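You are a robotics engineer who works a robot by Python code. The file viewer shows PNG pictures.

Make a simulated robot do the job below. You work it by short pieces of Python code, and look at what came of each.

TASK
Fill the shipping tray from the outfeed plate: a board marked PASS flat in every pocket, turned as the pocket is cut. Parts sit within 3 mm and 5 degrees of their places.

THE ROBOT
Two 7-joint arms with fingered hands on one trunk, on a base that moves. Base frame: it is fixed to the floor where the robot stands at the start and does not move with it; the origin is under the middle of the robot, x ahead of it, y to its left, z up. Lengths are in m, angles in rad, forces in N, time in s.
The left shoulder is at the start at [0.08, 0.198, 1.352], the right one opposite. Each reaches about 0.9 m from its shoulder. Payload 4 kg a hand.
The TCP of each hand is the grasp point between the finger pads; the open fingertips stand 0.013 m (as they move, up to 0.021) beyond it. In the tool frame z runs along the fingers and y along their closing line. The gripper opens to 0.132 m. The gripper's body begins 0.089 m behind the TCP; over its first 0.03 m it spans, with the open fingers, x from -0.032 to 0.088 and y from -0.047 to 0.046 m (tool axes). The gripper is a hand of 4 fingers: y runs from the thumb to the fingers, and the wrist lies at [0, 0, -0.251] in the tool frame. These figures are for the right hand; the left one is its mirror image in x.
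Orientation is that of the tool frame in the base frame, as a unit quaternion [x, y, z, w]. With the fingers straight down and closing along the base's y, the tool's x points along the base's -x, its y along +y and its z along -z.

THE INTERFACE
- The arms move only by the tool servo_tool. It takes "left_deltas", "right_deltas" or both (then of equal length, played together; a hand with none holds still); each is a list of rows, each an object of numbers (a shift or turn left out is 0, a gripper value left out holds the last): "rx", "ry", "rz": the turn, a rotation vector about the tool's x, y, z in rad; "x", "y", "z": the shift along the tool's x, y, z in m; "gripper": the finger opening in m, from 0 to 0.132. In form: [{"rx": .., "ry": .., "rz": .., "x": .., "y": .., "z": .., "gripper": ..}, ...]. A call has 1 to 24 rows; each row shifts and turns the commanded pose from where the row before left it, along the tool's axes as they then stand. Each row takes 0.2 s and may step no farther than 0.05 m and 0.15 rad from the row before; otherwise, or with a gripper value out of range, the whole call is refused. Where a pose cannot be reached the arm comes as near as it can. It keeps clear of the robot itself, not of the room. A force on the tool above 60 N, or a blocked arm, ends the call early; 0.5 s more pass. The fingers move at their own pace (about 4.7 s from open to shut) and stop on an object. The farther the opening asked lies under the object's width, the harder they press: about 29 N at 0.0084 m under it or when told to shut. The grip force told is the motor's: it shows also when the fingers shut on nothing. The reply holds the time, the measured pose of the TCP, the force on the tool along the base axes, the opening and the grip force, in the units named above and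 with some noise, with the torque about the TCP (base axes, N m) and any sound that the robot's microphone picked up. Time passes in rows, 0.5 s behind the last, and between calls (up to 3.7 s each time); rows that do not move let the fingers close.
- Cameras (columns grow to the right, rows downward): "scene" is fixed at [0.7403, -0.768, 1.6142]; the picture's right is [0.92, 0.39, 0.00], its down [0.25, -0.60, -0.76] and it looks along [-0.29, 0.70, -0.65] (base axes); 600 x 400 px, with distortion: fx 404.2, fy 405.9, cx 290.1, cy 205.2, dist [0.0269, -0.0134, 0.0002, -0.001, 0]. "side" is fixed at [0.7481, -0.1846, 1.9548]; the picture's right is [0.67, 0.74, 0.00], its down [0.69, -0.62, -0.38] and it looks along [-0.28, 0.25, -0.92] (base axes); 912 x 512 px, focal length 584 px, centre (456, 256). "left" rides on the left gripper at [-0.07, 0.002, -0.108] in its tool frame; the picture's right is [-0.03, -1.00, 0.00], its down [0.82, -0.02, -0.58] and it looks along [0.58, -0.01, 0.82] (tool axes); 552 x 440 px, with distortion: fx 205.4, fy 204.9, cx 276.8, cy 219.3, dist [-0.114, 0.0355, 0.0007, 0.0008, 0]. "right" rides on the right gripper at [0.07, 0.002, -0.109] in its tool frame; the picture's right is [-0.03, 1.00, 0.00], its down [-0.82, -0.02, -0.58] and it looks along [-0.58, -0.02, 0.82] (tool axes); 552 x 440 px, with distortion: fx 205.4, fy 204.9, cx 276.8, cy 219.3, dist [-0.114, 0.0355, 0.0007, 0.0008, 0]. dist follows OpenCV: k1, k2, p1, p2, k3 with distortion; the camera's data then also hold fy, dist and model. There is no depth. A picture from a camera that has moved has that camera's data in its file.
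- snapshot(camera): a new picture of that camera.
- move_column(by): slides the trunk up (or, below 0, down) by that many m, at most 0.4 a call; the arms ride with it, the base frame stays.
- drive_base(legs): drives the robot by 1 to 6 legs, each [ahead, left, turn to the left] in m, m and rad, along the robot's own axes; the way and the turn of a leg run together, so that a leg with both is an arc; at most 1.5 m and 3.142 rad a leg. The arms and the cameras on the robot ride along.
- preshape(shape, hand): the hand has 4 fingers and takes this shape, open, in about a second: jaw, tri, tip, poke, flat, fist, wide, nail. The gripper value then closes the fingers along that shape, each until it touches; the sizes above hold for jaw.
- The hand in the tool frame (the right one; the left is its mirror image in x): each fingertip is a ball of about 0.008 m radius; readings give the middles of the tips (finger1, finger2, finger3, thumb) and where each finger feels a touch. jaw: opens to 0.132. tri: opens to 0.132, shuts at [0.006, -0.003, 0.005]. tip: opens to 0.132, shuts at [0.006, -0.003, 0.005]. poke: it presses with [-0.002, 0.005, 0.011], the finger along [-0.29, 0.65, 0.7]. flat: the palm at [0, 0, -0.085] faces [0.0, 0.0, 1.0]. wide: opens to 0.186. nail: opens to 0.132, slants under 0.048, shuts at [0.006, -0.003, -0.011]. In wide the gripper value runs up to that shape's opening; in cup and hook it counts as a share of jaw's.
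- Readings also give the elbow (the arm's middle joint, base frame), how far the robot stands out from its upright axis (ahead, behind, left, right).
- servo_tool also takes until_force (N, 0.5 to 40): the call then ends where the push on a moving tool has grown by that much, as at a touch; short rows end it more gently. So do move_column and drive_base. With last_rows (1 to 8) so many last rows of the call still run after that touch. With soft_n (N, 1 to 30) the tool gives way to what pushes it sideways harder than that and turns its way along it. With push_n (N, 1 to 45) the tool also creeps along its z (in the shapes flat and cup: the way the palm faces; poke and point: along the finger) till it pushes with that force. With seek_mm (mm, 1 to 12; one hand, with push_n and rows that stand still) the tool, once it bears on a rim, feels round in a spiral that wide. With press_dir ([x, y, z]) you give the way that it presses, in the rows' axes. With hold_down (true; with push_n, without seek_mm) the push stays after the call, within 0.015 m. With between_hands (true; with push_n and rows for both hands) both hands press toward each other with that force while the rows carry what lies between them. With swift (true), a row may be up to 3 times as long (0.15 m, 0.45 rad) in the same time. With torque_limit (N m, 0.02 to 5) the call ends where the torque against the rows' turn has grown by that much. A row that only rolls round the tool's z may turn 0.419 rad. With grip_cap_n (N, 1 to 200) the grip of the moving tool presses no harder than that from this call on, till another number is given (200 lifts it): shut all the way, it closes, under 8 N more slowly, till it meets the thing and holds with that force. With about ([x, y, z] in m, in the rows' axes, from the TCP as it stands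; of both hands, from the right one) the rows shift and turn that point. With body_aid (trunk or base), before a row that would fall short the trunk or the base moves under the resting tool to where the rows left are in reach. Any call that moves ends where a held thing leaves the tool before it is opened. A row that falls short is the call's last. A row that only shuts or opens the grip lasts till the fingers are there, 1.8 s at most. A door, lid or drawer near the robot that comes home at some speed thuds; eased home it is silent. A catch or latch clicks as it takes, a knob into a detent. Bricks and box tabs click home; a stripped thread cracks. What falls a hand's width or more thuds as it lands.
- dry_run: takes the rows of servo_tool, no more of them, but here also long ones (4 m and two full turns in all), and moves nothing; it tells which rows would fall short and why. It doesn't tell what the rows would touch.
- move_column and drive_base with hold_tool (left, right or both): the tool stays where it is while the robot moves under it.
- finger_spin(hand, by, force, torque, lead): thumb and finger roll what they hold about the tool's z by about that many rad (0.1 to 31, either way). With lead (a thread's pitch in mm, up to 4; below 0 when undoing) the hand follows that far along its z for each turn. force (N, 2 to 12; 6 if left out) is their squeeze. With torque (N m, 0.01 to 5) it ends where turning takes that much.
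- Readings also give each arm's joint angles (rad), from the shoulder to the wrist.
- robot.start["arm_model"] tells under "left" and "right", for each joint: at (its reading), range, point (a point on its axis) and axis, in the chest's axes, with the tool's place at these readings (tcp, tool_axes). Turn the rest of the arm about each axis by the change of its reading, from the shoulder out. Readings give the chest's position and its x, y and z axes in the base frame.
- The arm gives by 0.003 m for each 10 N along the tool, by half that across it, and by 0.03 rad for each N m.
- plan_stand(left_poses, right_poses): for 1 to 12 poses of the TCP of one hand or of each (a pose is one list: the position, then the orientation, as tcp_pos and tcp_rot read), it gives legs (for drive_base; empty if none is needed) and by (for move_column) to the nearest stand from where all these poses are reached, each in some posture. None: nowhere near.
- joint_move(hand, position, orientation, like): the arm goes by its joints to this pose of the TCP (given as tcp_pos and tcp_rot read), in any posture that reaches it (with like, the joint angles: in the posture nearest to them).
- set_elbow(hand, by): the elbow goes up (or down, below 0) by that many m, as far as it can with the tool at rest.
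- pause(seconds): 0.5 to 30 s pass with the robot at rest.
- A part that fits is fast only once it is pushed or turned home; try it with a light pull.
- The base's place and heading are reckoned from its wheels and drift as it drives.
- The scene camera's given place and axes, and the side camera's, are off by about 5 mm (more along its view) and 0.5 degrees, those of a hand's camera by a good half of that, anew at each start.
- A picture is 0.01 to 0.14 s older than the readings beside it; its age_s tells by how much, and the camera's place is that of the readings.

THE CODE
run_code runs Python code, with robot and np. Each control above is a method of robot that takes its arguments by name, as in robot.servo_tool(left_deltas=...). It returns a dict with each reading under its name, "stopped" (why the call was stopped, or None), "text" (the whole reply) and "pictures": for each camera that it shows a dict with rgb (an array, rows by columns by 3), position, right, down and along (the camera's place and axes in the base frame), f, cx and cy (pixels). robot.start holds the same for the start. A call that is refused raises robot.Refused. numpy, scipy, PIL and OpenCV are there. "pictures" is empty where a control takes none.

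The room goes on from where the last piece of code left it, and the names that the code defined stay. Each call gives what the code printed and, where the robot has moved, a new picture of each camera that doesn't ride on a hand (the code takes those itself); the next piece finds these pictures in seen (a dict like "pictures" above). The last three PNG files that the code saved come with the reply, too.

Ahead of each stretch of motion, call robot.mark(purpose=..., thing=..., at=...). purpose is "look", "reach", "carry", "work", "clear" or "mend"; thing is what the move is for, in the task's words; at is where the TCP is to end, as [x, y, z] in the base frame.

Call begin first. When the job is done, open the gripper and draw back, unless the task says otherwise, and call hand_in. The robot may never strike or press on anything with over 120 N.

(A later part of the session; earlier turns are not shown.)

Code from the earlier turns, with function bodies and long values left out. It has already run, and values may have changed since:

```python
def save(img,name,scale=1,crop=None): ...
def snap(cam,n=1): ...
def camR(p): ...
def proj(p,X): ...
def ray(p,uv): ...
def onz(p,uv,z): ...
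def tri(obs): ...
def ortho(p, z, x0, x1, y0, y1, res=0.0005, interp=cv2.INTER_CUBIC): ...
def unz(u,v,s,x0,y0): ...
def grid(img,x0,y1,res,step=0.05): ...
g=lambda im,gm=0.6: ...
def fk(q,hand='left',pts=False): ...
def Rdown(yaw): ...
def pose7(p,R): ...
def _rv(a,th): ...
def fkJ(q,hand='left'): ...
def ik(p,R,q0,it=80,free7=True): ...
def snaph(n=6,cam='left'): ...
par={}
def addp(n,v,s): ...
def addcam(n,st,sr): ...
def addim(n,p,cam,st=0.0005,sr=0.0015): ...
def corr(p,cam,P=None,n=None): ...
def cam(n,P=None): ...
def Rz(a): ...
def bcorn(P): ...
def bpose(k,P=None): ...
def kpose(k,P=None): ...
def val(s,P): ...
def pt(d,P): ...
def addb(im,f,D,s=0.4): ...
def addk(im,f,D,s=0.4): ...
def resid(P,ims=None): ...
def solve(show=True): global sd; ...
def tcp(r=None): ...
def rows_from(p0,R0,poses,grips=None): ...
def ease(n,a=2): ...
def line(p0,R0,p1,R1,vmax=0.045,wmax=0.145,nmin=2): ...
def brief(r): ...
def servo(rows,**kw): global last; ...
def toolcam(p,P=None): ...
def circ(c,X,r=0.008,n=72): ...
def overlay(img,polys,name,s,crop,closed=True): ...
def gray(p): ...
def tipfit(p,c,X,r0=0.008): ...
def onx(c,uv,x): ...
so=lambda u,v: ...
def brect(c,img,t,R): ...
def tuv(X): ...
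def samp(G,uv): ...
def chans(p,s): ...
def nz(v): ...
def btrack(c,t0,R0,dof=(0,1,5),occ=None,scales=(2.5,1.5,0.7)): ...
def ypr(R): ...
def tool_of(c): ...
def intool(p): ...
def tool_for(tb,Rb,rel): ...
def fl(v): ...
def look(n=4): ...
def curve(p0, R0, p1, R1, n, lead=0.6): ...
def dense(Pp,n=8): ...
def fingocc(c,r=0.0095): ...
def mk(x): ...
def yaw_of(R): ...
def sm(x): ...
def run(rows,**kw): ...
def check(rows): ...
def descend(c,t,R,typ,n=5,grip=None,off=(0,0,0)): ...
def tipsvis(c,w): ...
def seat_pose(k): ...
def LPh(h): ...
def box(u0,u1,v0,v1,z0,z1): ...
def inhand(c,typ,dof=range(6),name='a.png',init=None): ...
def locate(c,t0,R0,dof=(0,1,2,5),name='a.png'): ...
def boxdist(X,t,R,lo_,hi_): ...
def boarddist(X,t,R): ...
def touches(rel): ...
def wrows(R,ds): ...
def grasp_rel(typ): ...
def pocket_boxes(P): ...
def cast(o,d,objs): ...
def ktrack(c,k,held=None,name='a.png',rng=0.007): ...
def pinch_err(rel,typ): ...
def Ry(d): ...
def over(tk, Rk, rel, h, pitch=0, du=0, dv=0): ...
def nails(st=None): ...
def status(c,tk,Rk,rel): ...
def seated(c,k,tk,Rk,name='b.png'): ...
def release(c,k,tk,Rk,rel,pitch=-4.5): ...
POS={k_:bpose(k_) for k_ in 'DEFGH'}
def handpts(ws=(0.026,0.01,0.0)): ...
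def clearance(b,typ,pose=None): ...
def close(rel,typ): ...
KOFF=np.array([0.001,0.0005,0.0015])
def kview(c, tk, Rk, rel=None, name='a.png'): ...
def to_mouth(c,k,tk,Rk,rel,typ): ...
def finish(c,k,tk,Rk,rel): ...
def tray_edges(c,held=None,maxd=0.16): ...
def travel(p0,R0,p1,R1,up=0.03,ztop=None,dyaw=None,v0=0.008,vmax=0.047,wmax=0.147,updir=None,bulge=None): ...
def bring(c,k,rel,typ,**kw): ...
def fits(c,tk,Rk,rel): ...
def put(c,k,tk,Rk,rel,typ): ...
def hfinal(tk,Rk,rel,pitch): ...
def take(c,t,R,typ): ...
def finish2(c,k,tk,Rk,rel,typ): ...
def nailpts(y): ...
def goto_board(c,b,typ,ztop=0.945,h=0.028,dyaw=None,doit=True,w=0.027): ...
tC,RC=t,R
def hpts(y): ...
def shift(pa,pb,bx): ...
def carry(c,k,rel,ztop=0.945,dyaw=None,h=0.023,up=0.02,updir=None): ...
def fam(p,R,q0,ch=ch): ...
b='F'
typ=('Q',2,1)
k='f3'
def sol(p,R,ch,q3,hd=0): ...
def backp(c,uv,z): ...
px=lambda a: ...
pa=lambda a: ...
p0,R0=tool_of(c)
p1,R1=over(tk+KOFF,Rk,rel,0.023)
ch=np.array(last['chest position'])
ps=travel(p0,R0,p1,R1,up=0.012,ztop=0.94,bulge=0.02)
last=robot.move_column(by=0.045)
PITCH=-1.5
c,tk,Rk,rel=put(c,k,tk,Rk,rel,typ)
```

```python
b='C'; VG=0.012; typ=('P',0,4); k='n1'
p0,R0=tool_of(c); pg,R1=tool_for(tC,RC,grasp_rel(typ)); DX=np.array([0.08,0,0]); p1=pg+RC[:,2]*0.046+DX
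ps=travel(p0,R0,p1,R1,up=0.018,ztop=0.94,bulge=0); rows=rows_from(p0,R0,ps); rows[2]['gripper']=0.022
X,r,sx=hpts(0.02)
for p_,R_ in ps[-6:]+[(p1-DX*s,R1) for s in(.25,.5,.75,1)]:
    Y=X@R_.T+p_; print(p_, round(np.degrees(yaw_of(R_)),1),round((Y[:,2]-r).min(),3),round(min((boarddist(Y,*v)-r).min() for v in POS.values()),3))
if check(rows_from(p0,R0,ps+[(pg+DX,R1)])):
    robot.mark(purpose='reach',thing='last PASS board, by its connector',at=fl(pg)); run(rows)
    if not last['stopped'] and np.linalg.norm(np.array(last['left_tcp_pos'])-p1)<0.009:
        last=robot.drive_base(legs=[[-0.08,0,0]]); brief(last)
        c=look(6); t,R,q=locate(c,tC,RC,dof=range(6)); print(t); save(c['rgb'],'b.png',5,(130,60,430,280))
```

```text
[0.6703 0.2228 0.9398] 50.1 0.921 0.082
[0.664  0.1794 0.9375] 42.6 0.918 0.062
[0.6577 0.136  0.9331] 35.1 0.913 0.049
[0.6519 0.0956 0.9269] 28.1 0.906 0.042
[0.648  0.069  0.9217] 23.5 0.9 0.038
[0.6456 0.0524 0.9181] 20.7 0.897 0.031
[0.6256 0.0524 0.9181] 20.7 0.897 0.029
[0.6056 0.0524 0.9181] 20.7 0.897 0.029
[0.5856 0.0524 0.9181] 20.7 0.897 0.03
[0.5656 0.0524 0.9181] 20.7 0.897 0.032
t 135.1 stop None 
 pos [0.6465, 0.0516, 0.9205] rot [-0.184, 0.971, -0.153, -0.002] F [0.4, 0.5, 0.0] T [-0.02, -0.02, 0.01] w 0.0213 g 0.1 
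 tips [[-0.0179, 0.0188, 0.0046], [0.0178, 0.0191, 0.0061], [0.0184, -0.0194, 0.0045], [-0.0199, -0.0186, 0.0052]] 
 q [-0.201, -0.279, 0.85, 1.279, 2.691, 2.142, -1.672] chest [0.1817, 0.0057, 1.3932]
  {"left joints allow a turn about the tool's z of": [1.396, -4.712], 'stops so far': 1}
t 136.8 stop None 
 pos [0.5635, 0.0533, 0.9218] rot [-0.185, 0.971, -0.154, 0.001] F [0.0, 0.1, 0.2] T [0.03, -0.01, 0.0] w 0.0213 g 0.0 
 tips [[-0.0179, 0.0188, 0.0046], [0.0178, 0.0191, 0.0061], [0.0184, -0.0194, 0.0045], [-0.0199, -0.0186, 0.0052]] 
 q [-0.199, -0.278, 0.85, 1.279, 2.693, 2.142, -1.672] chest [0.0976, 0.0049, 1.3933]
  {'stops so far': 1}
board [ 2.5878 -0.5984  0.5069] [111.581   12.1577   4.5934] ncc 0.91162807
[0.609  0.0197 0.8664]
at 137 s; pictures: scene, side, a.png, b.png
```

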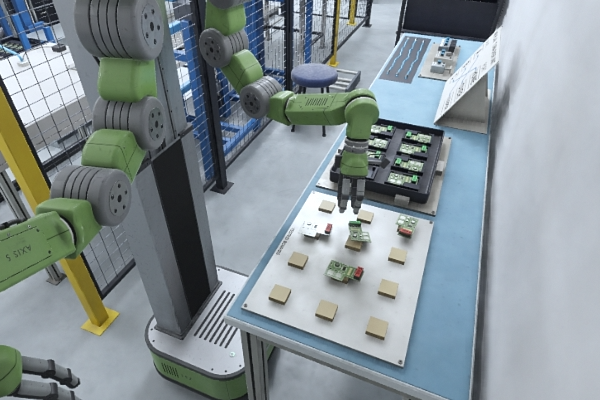

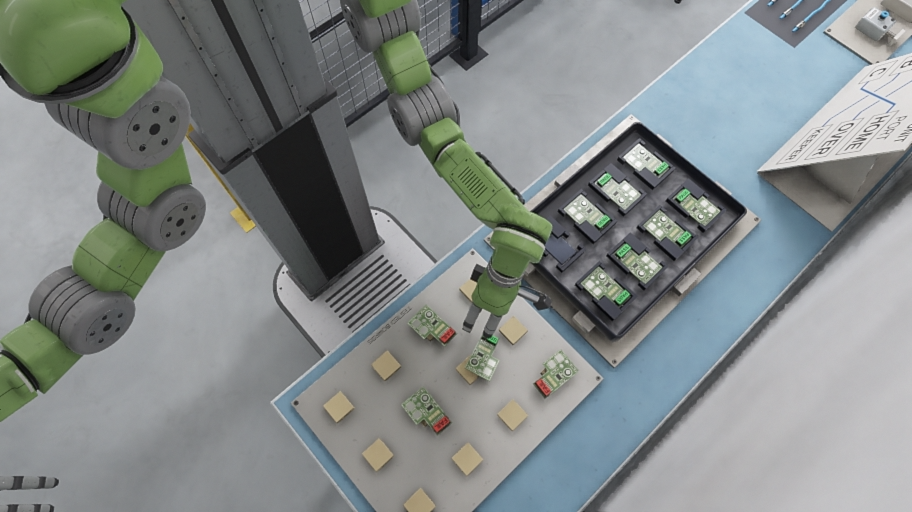

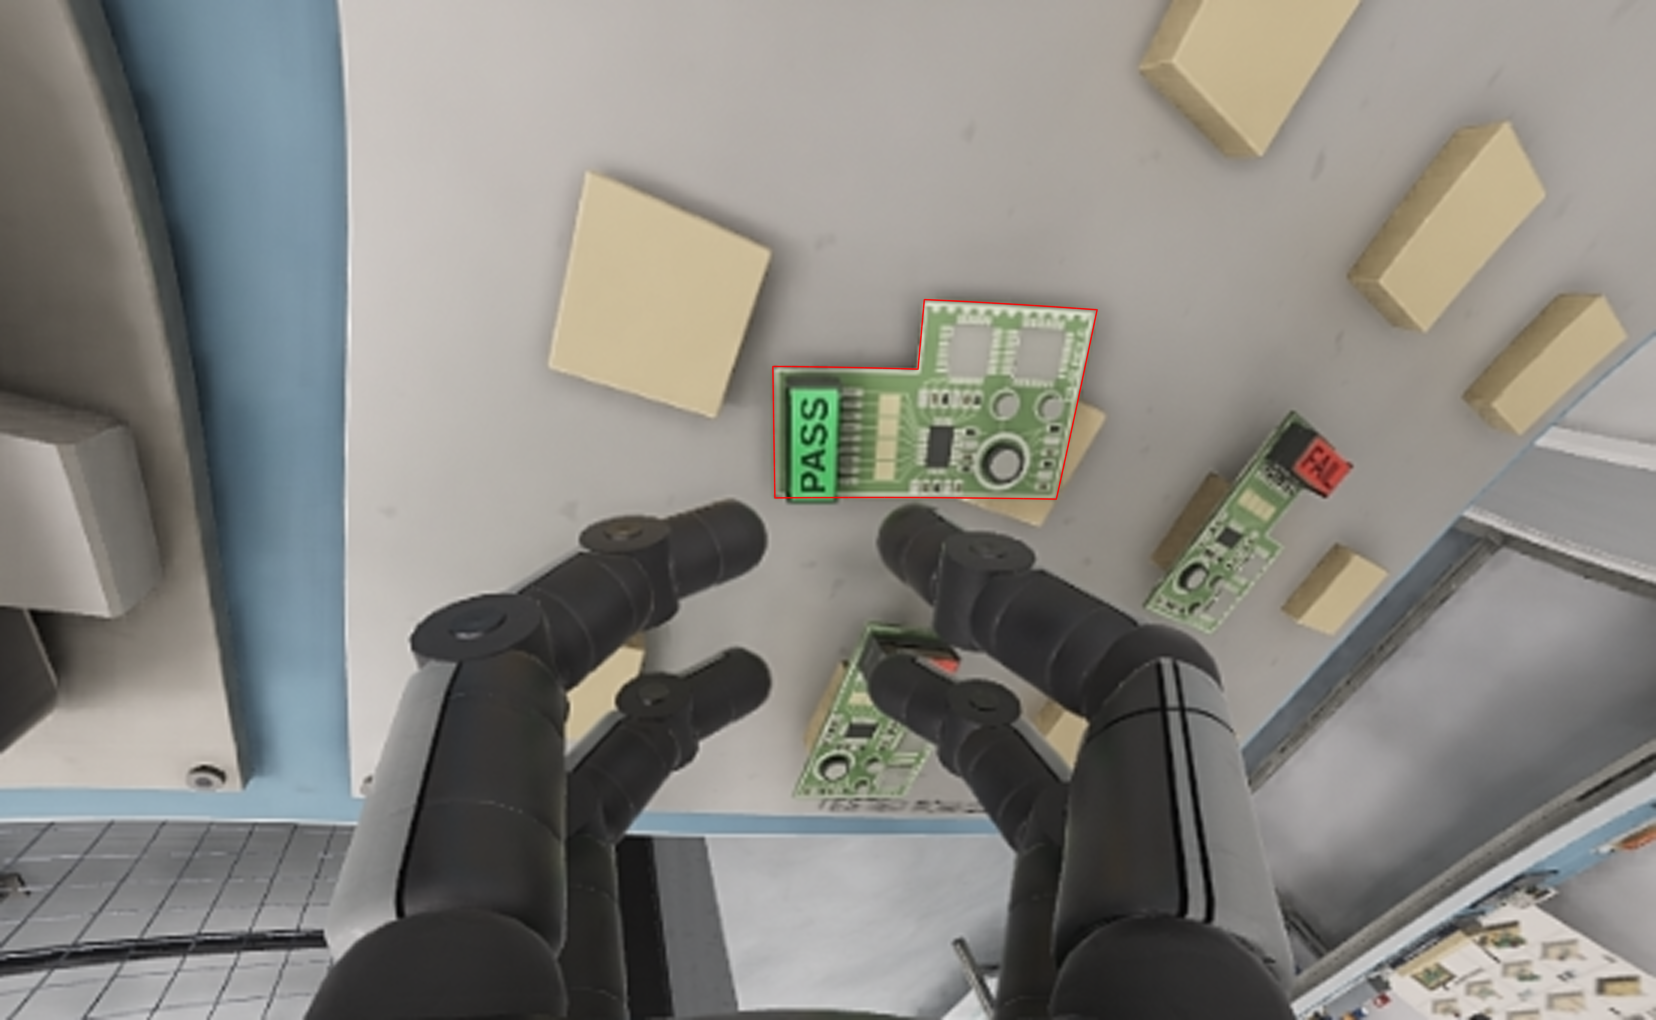

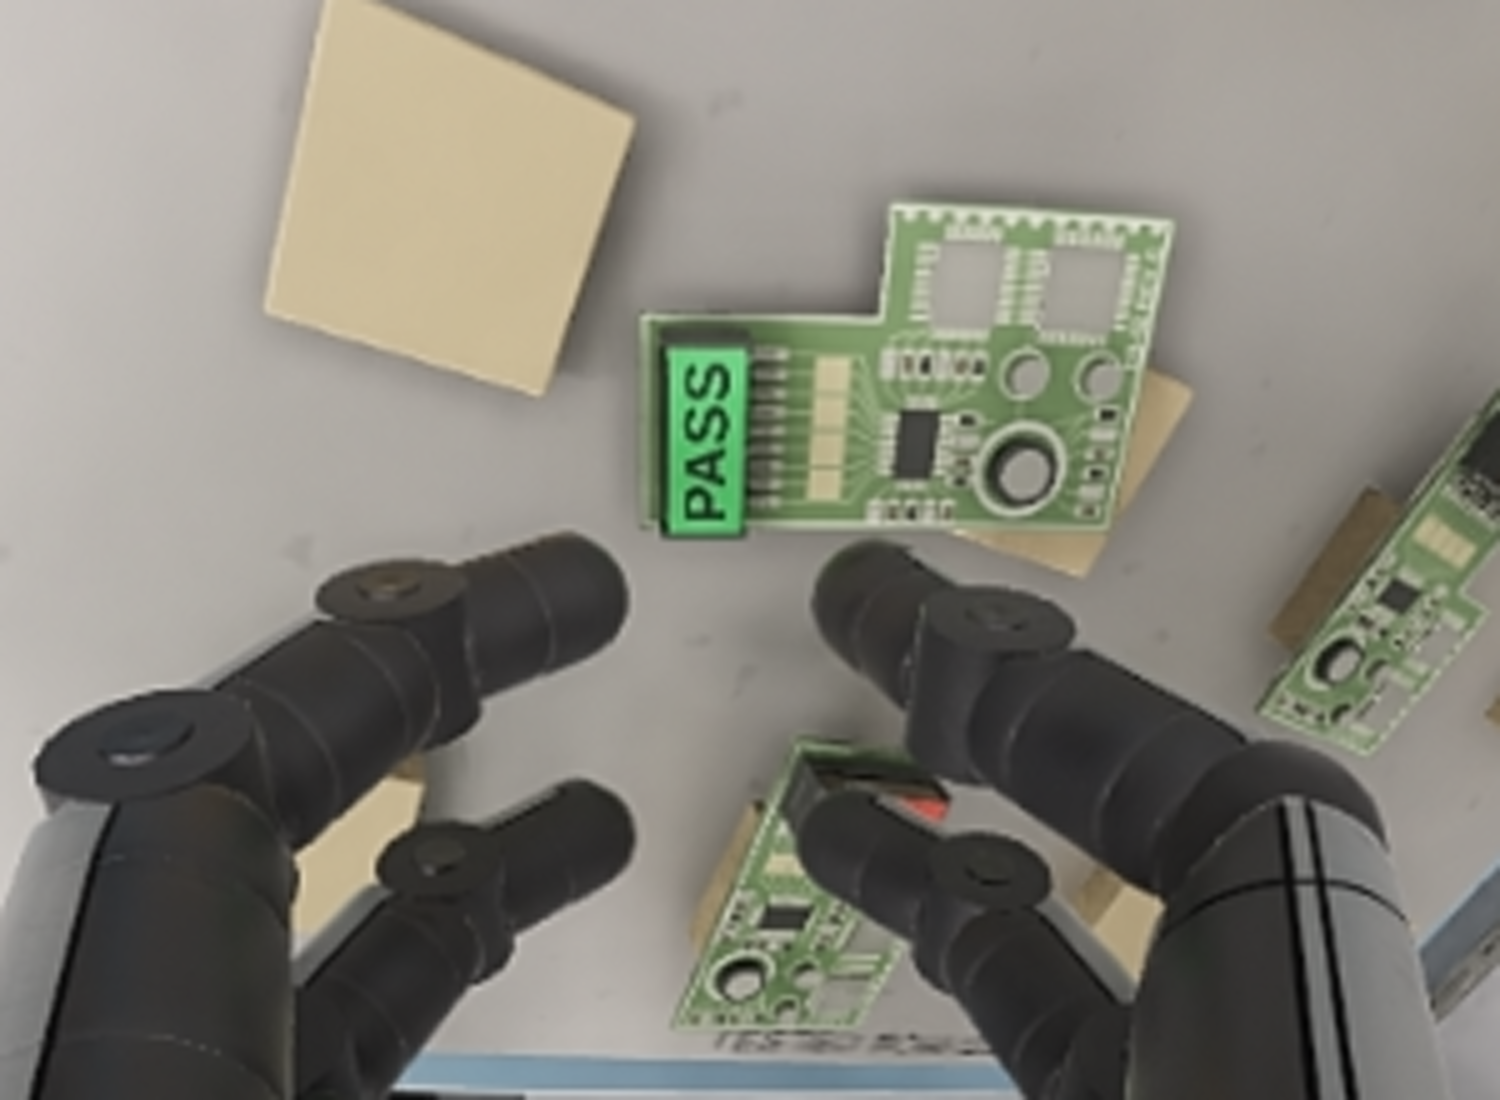

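```python
zp=(t+R@[0.042,-0.0093,-0.0016])[2]; print('plate',zp,(t+R@[0.042,0.026,-0.0016])[2])
K_=[backp(c,px(a),zp+0.0102) for a in ((541,397),(263,310),(636,121))]; print(K_,'corner in board frame',R.T@(K_[0]-t))
plo=np.array([K_[0][0],K_[0][1],0.85]); phi=K_[0]+[0.04,0.04,0]
tx,Rx,qx=btrack(c,POS['X2'][0]+(t-POS['C'][0]),POS['X2'][1],dof=(0,1,5),occ=fingocc(c)); print('X2',tx-POS['X2'][0],ypr(Rx),qx)
for sl in (4,5):
  for vg in (0.009,0.010,0.011,0.012,0.013):
    VG=vg; o=[]
    for off,y in (((0,0,0.002),0.019),((0,0,0.0007),0.015)):
        p,Rt=tool_for(t,R,grasp_rel(('P',0,sl))); p=p+R@off; X,r,sx=hpts(y); r=np.minimum(r,0.009); X=X@Rt.T+p
        o+=[(boxdist(X,np.zeros(3),np.eye(3),plo,phi)-r).min(),(X[:,2]-r).min()-zp,(boarddist(X,tx,Rx)-r).min()]
    print(sl,vg,np.round(np.array(o)*1000,1))
X,r=handpts(); print('hand to X2',(boarddist(X@Rt.T+p,tx,Rx)-r).min())
```

```text
plate 0.8552925445865198 0.8580561031977991
[array([0.5874, 0.0732, 0.8655]), array([0.5877, 0.1125, 0.8655]), array([0.6266, 0.0727, 0.8655])] corner in board frame [0.0566 0.0014 0.0112]
X2 [ 0.0029 -0.0007  0.    ] [4.1171 0.     0.    ] 0.80767214
4 0.009 [ 0.   0.  15.3  1.1 -0.1 15.1]
4 0.01 [ 1.   0.1 14.4  2.  -0.1 14.2]
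4 0.011 [ 1.9  0.2 13.5  2.9  0.  13.3]
4 0.012 [ 2.9  0.2 12.6  3.8  0.1 12.3]
4 0.013 [ 3.9  0.3 11.7  4.7  0.2 11.4]
5 0.009 [-0.1 -0.3 15.5  1.1 -0.4 15.2]
5 0.01 [ 0.9 -0.2 14.6  1.9 -0.3 14.3]
5 0.011 [ 1.8 -0.1 13.6  2.8 -0.2 13.4]
5 0.012 [ 2.8 -0.  12.7  3.7 -0.1 12.4]
5 0.013 [ 3.8  0.  11.9  4.6 -0.1 11.5]
hand to X2 0.011467446191872576
at 137 s; pictures: none, as the robot has not moved
```

```python
VG=0.0105; typ=('P',0,4)
rows,p1=descend(c,t,R,typ,n=4,off=(0,0,0.011)); servo(rows)
c=look(6); t,R,q=locate(c,t,R,dof=range(6),name='b.png')
if q>0.8 and not last['stopped']:
    rows,p1=descend(c,t,R,typ,n=3,off=(-0.0005,0,0.002)); servo(rows,until_force=3)
    c=look(6); rel=inhand(c,typ); touches(rel); print(pinch_err(rel,typ))
```

```text
t 138.0 stop None 
 pos [0.5731, 0.045, 0.8862] rot [-0.183, 0.972, -0.147, -0.013] F [0.1, -0.1, -0.5] T [0.0, 0.03, 0.04] w 0.0213 g 0.1 
 tips [[-0.0179, 0.0188, 0.0046], [0.0178, 0.0191, 0.0061], [0.0184, -0.0194, 0.0045], [-0.0199, -0.0186, 0.0052]] 
 q [-0.216, -0.201, 0.759, 1.199, 2.742, 2.039, -1.625] chest [0.1015, 0.0048, 1.3936]
  {"left joints allow a turn about the tool's z of": [1.396, -4.538], 'stops so far': 1}
board [-0.5008 -0.5409  1.4823] [111.9918  12.6302   5.1381] ncc 0.8845829
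t 138.9 stop None 
 pos [0.5691, 0.0421, 0.8807] rot [-0.183, 0.971, -0.151, -0.017] F [0.3, 0.4, 0.3] T [0.04, 0.0, -0.01] w 0.0213 g 0.1 
 tips [[-0.0179, 0.0188, 0.0046], [0.0178, 0.0191, 0.0061], [0.0184, -0.0194, 0.0045], [-0.0199, -0.0186, 0.0052]] 
 q [-0.218, -0.204, 0.745, 1.201, 2.765, 2.019, -1.614] chest [0.1017, 0.0049, 1.3936]
  {"left joints allow a turn about the tool's z of": [1.396, -4.538], 'stops so far': 1}
board off nominal at pinch (u,v,up) mm [ 0.7191  0.2009 -1.551 ] ypr [ 0.0906 -0.1903  0.0481] ncc 0.879
[0.0002 0.0008 0.0015]
at 139 s; pictures: scene, side, b.png, a.png
```

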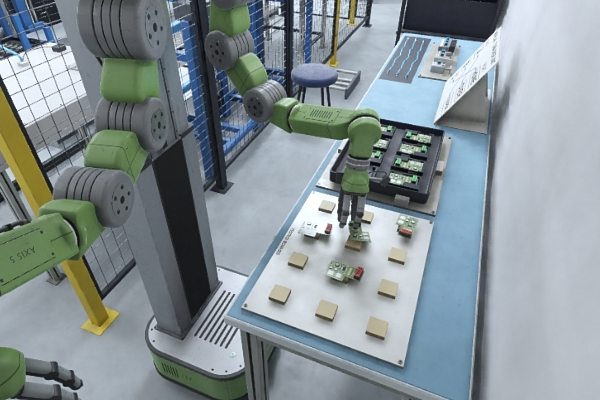

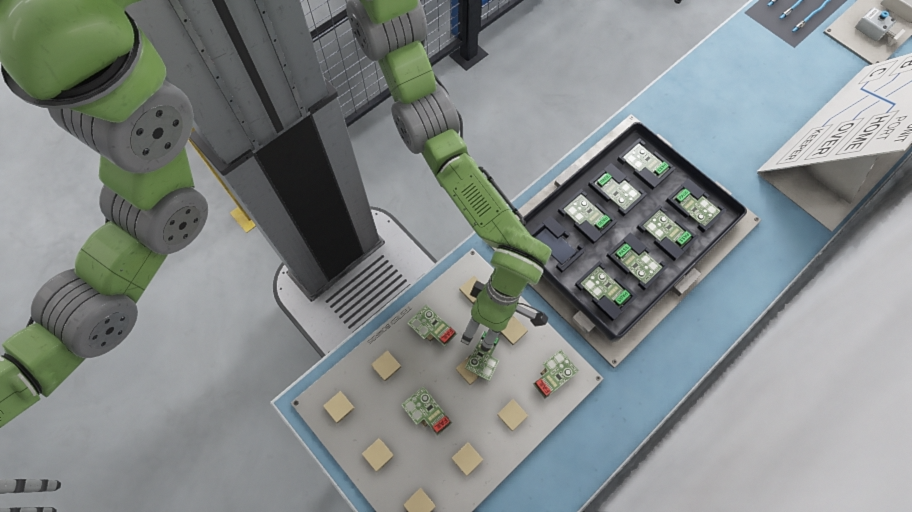

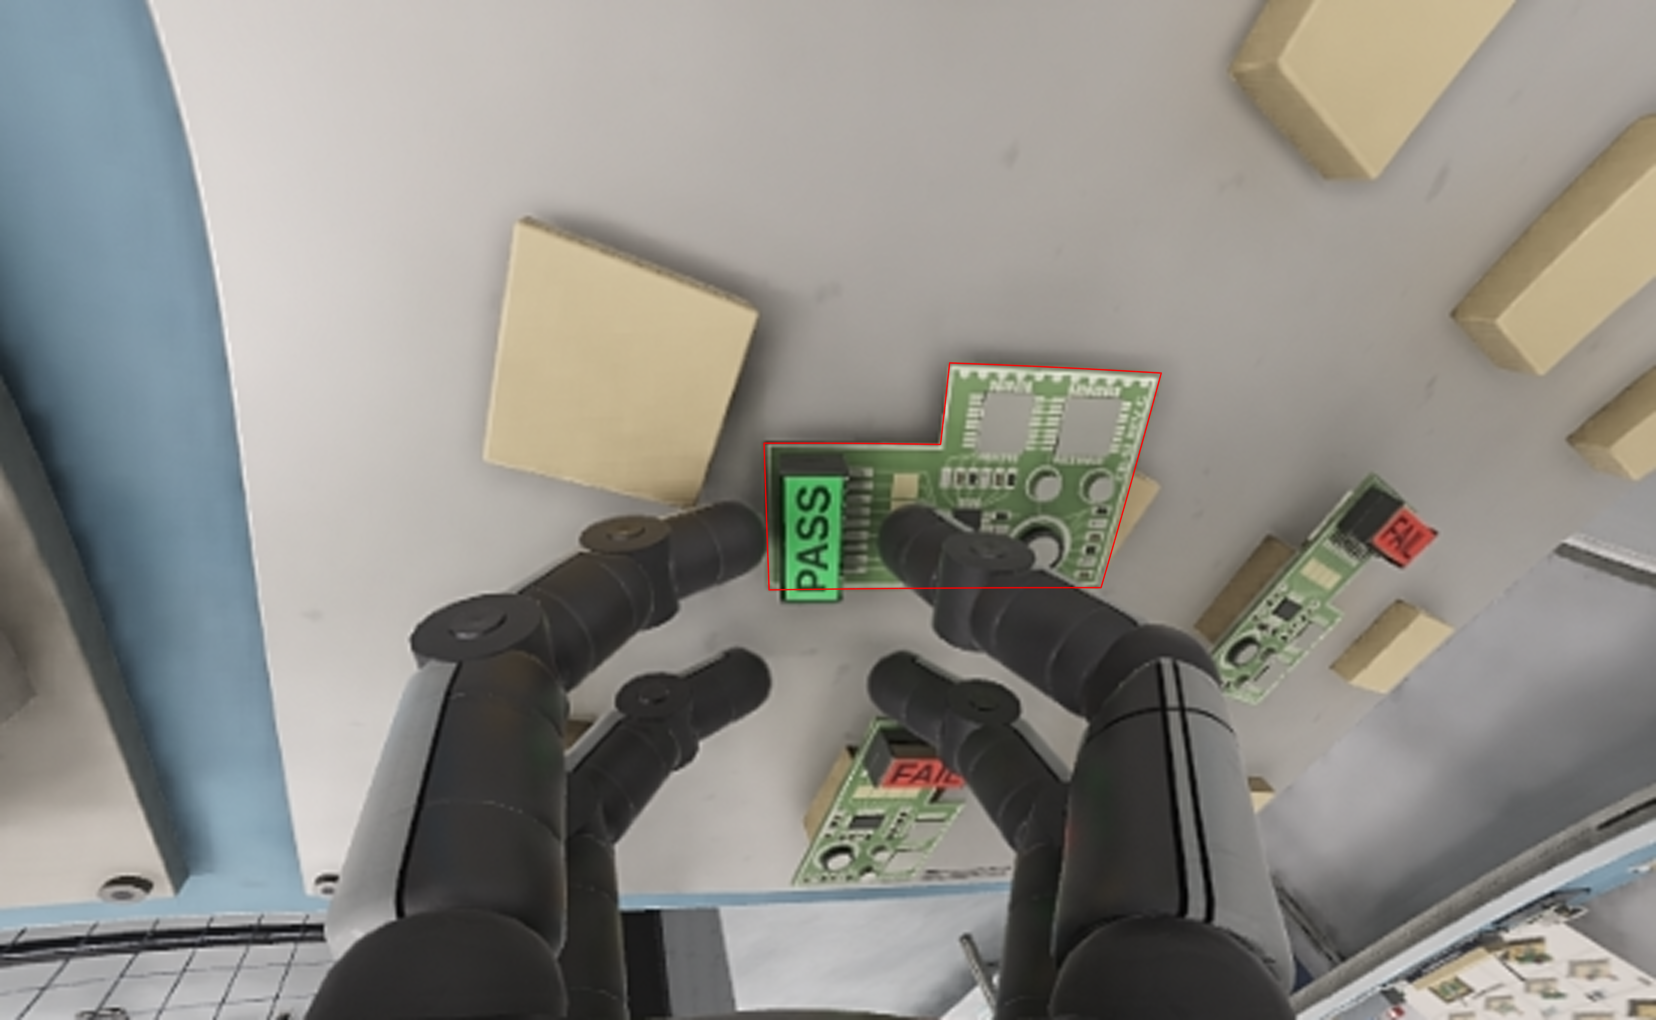

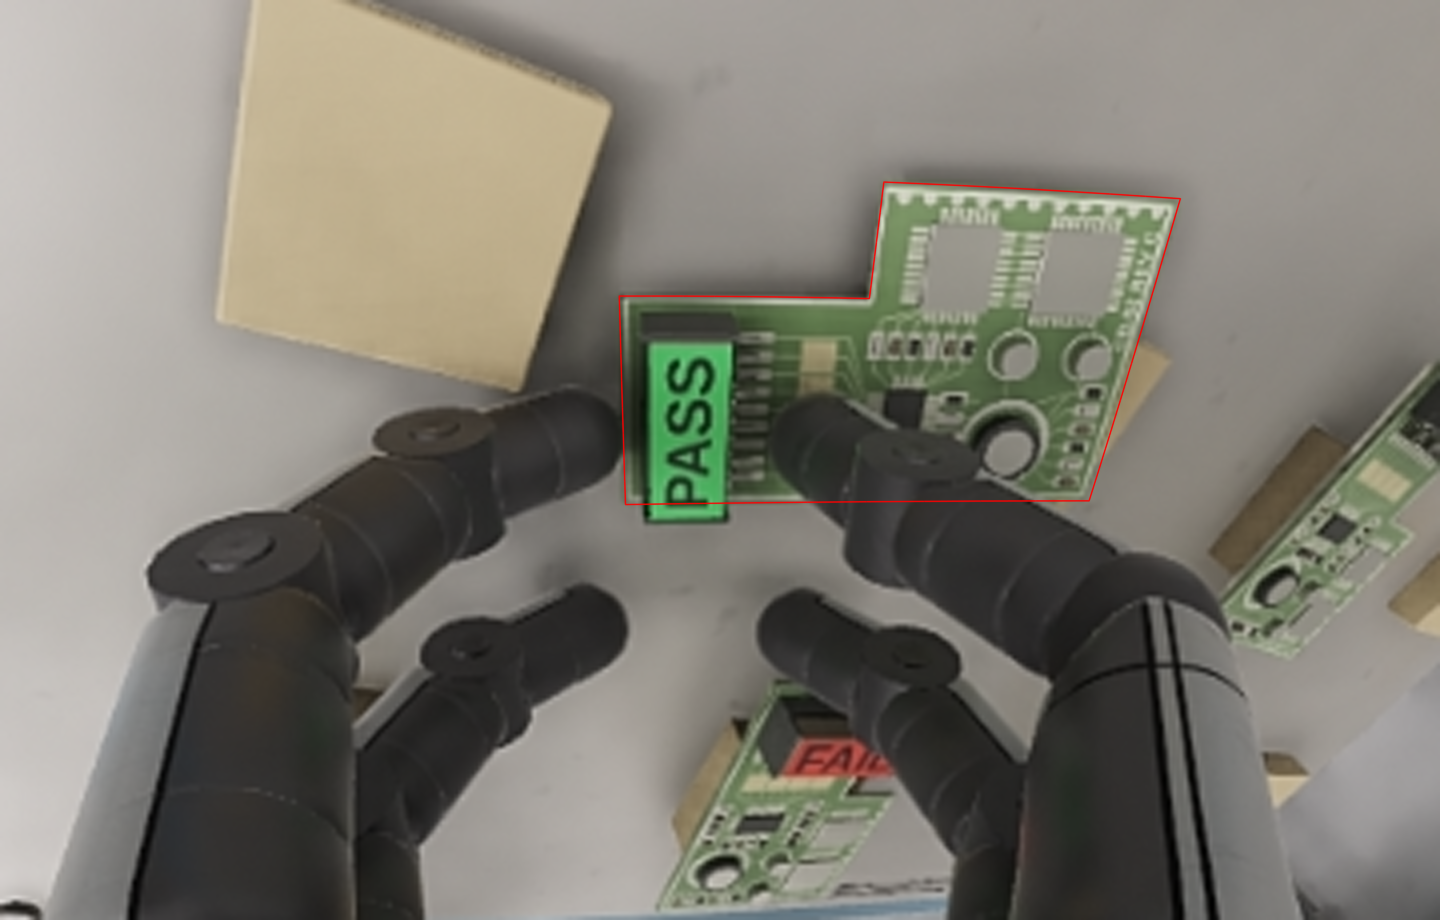

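```python
servo([{'gripper':0.017,'z':0.0005},{'z':0.0009,'y':0.0005,'x':-0.0008},{'gripper':0.004},{}],grip_cap_n=4)
c=look(6); rel=inhand(c,typ,init=rel); touches(rel); cC0=c
```

```text
t 140.8 stop None 
 pos [0.5686, 0.0435, 0.8796] rot [-0.183, 0.971, -0.151, -0.017] F [0.7, 0.9, 0.4] T [-0.02, -0.02, 0.01] w 0.0069 g 4.0 
 tips [[-0.0176, 0.0132, 0.0058], [0.0186, 0.0068, 0.0028], [0.0176, -0.007, 0.0024], [-0.0186, -0.0124, 0.0059]] 
 q [-0.216, -0.204, 0.744, 1.201, 2.766, 2.016, -1.614] chest [0.1016, 0.0048, 1.3936]
  {'left_mean force': [0.15, 0.02, -0.05], 'left_touch': [[-0.0177, 0.0082, 0.0054], None, None, [-0.0189, -0.007, 0.0066]], 'right_mean force': [-0.25, -0.01, 0.3], "left joints allow a turn about the tool's z of": [1.396, -4.538], 'stops so far': 1}
board off nominal at pinch (u,v,up) mm [ 0.2457  0.6689 -1.1808] ypr [ 0.613   0.0777 -0.6505] ncc 0.865
 touch in board frame [39.4038 10.244   8.3176]
 touch in board frame [24.1454  9.2091  8.1484]
at 141 s; pictures: scene, side, a.png
```

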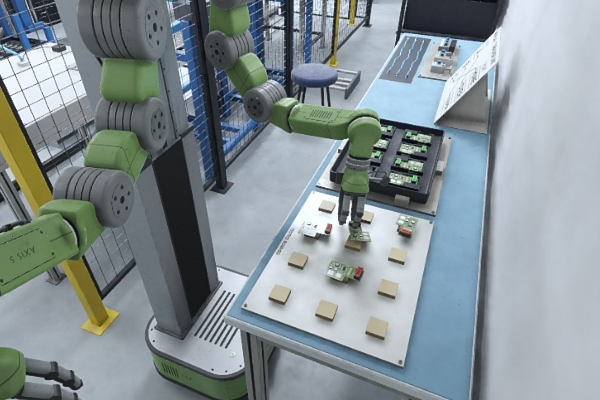

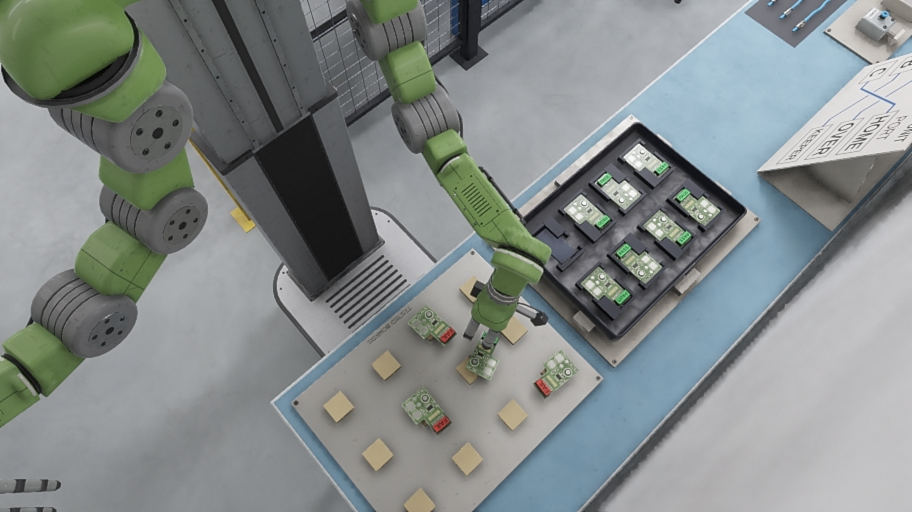

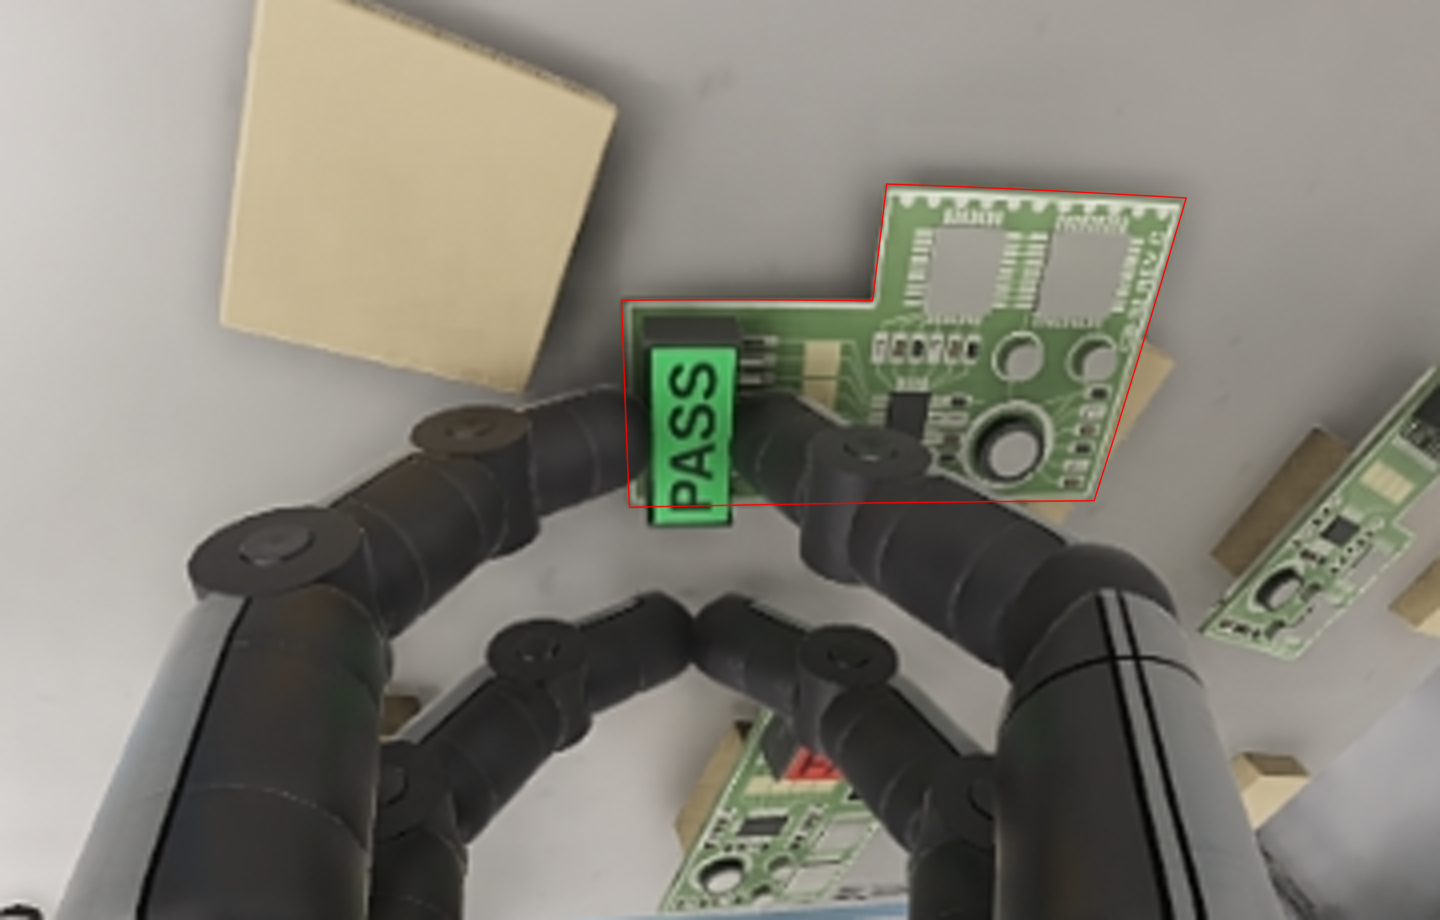

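```python
p0,R0=tool_of(c); tk,Rk=seat_pose(k); pe,_=over(tk+KOFF,Rk,rel,0.002)
robot.mark(purpose='carry',thing='PASS board to its tray pocket',at=fl(pe))
servo(wrows(R0,[[-0.0003,-0.0003,0.003],[0,0,0.006],[0,0,0.005]]))
c=look(6); rel=inhand(c,typ,init=rel); touches(rel); cC1=c
p0,R0=tool_of(c); p1,R1=over(tk+KOFF,Rk,rel,0.028); ch=np.array(last['chest position'])
ps=travel(p0,R0,p1,R1,up=0.008,ztop=0.942,bulge=0.01)
for p_,R_ in ps:
    s=sol(p_,R_,ch,0.9); print(p_,s[0].round(2),s[2].round(3))
```

```text
t 141.8 stop None 
 pos [0.5696, 0.0429, 0.8935] rot [-0.183, 0.971, -0.151, -0.016] F [-0.8, 0.0, -0.5] T [-0.01, 0.0, -0.01] w 0.0066 g 3.8 
 tips [[-0.0176, 0.0132, 0.0058], [0.0186, 0.0068, 0.0028], [0.0176, -0.007, 0.0024], [-0.0186, -0.0124, 0.0059]] 
 q [-0.218, -0.215, 0.775, 1.215, 2.738, 2.066, -1.63] chest [0.1017, 0.0048, 1.3936]
  {'left_touch': [[-0.0173, 0.0079, 0.0064], None, None, [-0.0185, -0.0061, 0.0053]], "left joints allow a turn about the tool's z of": [1.396, -4.538], 'stops so far': 1}
board off nominal at pinch (u,v,up) mm [ 0.4353  0.5684 -1.2454] ypr [ 0.6163  0.1605 -0.1266] ncc 0.865
 touch in board frame [38.8529 10.7541  7.4189]
 touch in board frame [24.9458  9.6991  9.4515]
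[0.5716 0.043  0.9013] [-0.22 -0.25  0.9   1.11  2.75  2.05 -1.63] [ 0.038  0.208 -0.163]
[0.5713 0.0458 0.9163] [-0.21 -0.25  0.9   1.16  2.7   2.12 -1.64] [ 0.037  0.208 -0.163]
[0.5693 0.0604 0.9343] [-0.19 -0.27  0.9   1.25  2.63  2.21 -1.62] [ 0.033  0.207 -0.162]
[0.5652 0.0842 0.9418] [-0.16 -0.32  0.9   1.34  2.56  2.25 -1.54] [ 0.027  0.207 -0.16 ]
[0.56  0.108 0.942] [-0.13 -0.36  0.9   1.39  2.52  2.26 -1.46] [ 0.02   0.206 -0.157]
[0.5538 0.1318 0.942 ] [-0.09 -0.39  0.9   1.44  2.47  2.28 -1.38] [ 0.014  0.204 -0.155]
[0.5465 0.1556 0.942 ] [-0.05 -0.42  0.9   1.48  2.42  2.31 -1.31] [ 0.009  0.202 -0.153]
[0.5382 0.1794 0.9408] [-0.01 -0.45  0.9   1.51  2.37  2.33 -1.24] [ 0.005  0.199 -0.151]
[0.5288 0.2032 0.9381] [ 0.04 -0.47  0.9   1.53  2.33  2.35 -1.18] [ 0.002  0.196 -0.15 ]
[0.5188 0.2259 0.9339] [ 0.09 -0.49  0.9   1.54  2.29  2.36 -1.11] [-0.001  0.192 -0.148]
[0.5117 0.2411 0.9303] [ 0.13 -0.5   0.9   1.54  2.27  2.37 -1.07] [-0.002  0.188 -0.147]
[0.507  0.2504 0.9277] [ 0.15 -0.51  0.9   1.54  2.27  2.37 -1.05] [-0.003  0.186 -0.147]
at 142 s; pictures: scene, side, a.png
```

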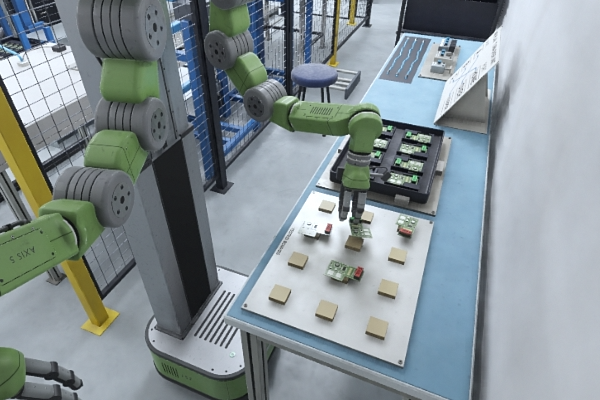

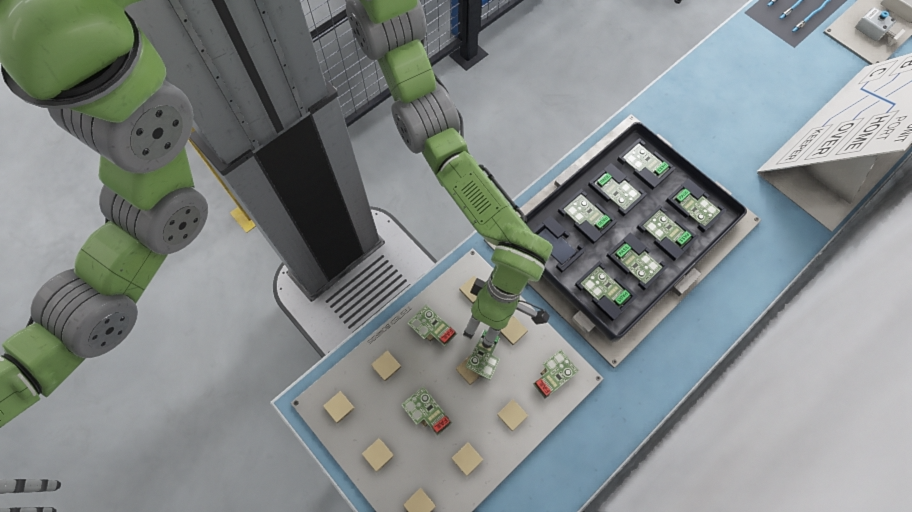

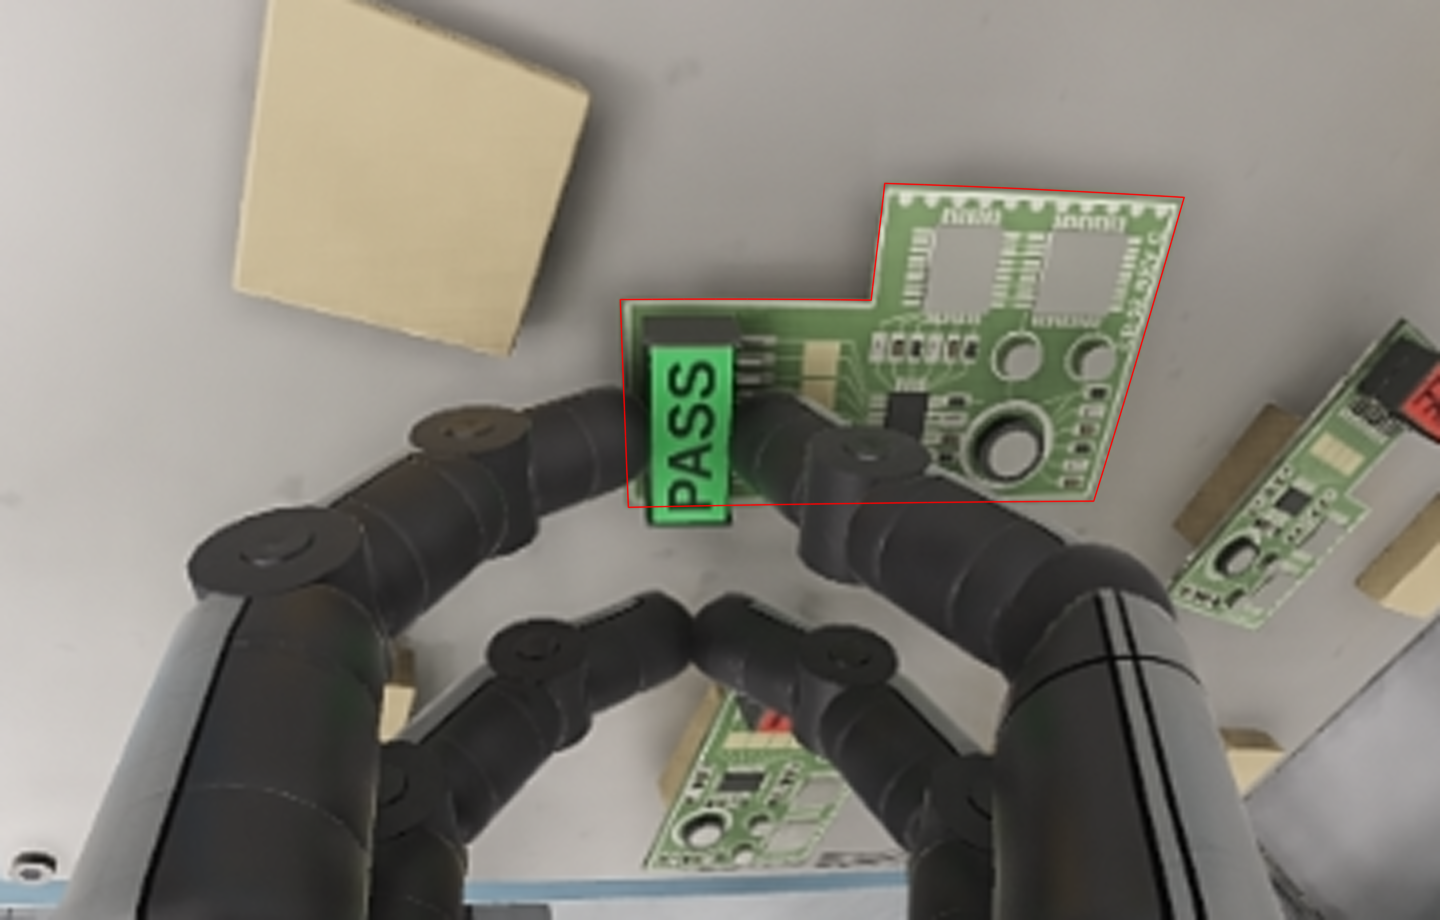

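```python
print({k_:round(float(v),4) for k_,v in par.items()})
BULGE=0.01
r_=bring(c,k,rel,typ,up=0.008,ztop=0.942,h=0.028)
if r_: c,tk,Rk,rel=r_; del POS[b]
```

```text
{'L': 0.084, 'W': 0.0516, 'u0': 0.0042, 'v0': -0.0093, 'zb': 0.8714, 'ao': 0.0503, 'bo': 0.0342, 'ai': 0.0441, 'bi': 0.0282, 'g0': -0.0331, 'g1': -0.0051, 'ku': 0.0063, 'kv': -0.0113, 'sa': 0.0386, 'sb': 0.0205, 'zt': 0.8838, 'zf': 0.8694, 'zs': 0.8759, 'tx': 0.6045, 'ty': 0.4165, 'px': 0.1343, 'py': 0.0922, 'zscr': 0.8565, 'tyaw': 0.0019, 'Ax': 0.4904, 'Ay': 0.0982, 'Aa': 1.6816, 'Bx': 0.5989, 'By': 0.0951, 'Ba': 3.1783, 'Cx': 0.6109, 'Cy': -0.0227, 'Ca': 1.6851, 'Dx': 0.7089, 'Dy': -0.0131, 'Da': 3.2586, 'Ex': 0.4916, 'Ey': -0.1361, 'Ea': 4.6825, 'Fx': 0.7229, 'Fy': -0.1086, 'Fa': 1.7012, 'Gx': 0.4878, 'Gy': -0.2396, 'Ga': 3.0871, 'Hx': 0.604, 'Hy': -0.2478, 'Ha': 4.7856, 'Fz': 0.8718, 'Fp': 0.3171, 'Fr': 0.0131, 'p_nlx': 0.4334, 'p_nly': 0.1473, 'p_nrx': 0.4337, 'p_nry': -0.2957, 'p_flx': 0.7767, 'p_fly': 0.1482, 't_nrx': 0.4337, 't_nry': 0.1932, 't_frx': 0.7762, 't_fry': 0.1945, 't_flx': 0.7756, 't_fly': 0.6385, 'side_t0': -0.0076, 'side_r0': -0.0042, 'side_t1': -0.0011, 'side_r1': 0.0092, 'side_t2': 0.0041, 'side_r2': 0.0034, 'scene_t0': -0.0026, 'scene_r0': 0.0075, 'scene_t1': 0.0039, 'scene_r1': 0.0005, 'scene_t2': 0.0049, 'scene_r2': -0.0044, 'left_t0': 0.0027, 'left_r0': -0.0016, 'left_t1': -0.0025, 'left_r1': 0.0034, 'left_t2': -0.0007, 'left_r2': -0.0011, 'right_t0': -0.0003, 'right_r0': -0.003, 'right_t1': 0.0009, 'right_r1': 0.0036, 'right_t2': -0.0036, 'right_r2': -0.0026, 'L0_t0': -0.0008, 'L0_r0': 0.0001, 'L0_t1': -0.0012, 'L0_r1': 0.0, 'L0_t2': 0.0003, 'L0_r2': -0.0003, 'L1_t0': 0.0001, 'L1_r0': -0.0002, 'L1_t1': 0.0002, 'L1_r1': 0.0011, 'L1_t2': -0.0003, 'L1_r2': -0.0002, 'L2_t0': 0.0001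, 'L2_r0': 0.0, 'L2_t1': -0.0002, 'L2_r1': -0.0007, 'L2_t2': 0.0002, 'L2_r2': 0.0002}
12 rows
rim clearance 0.016293207931530773 boards 0.022976776242797696
t 144.5 stop None 
 pos [0.5033, 0.2524, 0.9281] rot [-0.706, 0.708, -0.025, 0.022] F [0.1, 0.4, -0.1] T [-0.01, -0.02, -0.05] w 0.0066 g 3.7 
 tips [[-0.0176, 0.0132, 0.0058], [0.0186, 0.0068, 0.0028], [0.0176, -0.007, 0.0024], [-0.0186, -0.0124, 0.0059]] 
 q [0.159, -0.548, 0.937, 1.532, 2.274, 2.361, -1.04] chest [0.1011, 0.0053, 1.3936]
  {'left_touch': [[-0.0175, 0.0081, 0.006], None, None, [-0.0191, -0.006, 0.0051]], "left joints allow a turn about the tool's z of": [1.396, -4.363], 'stops so far': 1}
board off nominal at pinch (u,v,up) mm [ 0.4216  0.6305 -1.4499] ypr [ 0.4253  0.0688 -0.3908] ncc 0.889
 touch in board frame [39.0894 10.5139  7.9965]
 touch in board frame [25.0728  9.0052  9.8509]
pocket n1 shift mm [2.4066 0.6313 1.1357] turn deg [-0.0024 -0.0186 -0.0067] n 117 / 127 res px 0.13
corner offsets from place (u,v) and height over wall top, mm
 [[ 4.   4.1  4.1  4.1  4.1  4. ]
 [-1.7 -1.7 -1.6 -1.6 -1.5 -1.5]
 [26.  26.2 26.5 26.4 26.7 26.5]] 
 nails z [25.1 25.1 28.5 28.6 30.  30.  26.7 26.8]
at 145 s; pictures: scene, side, a.png, b.png
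```

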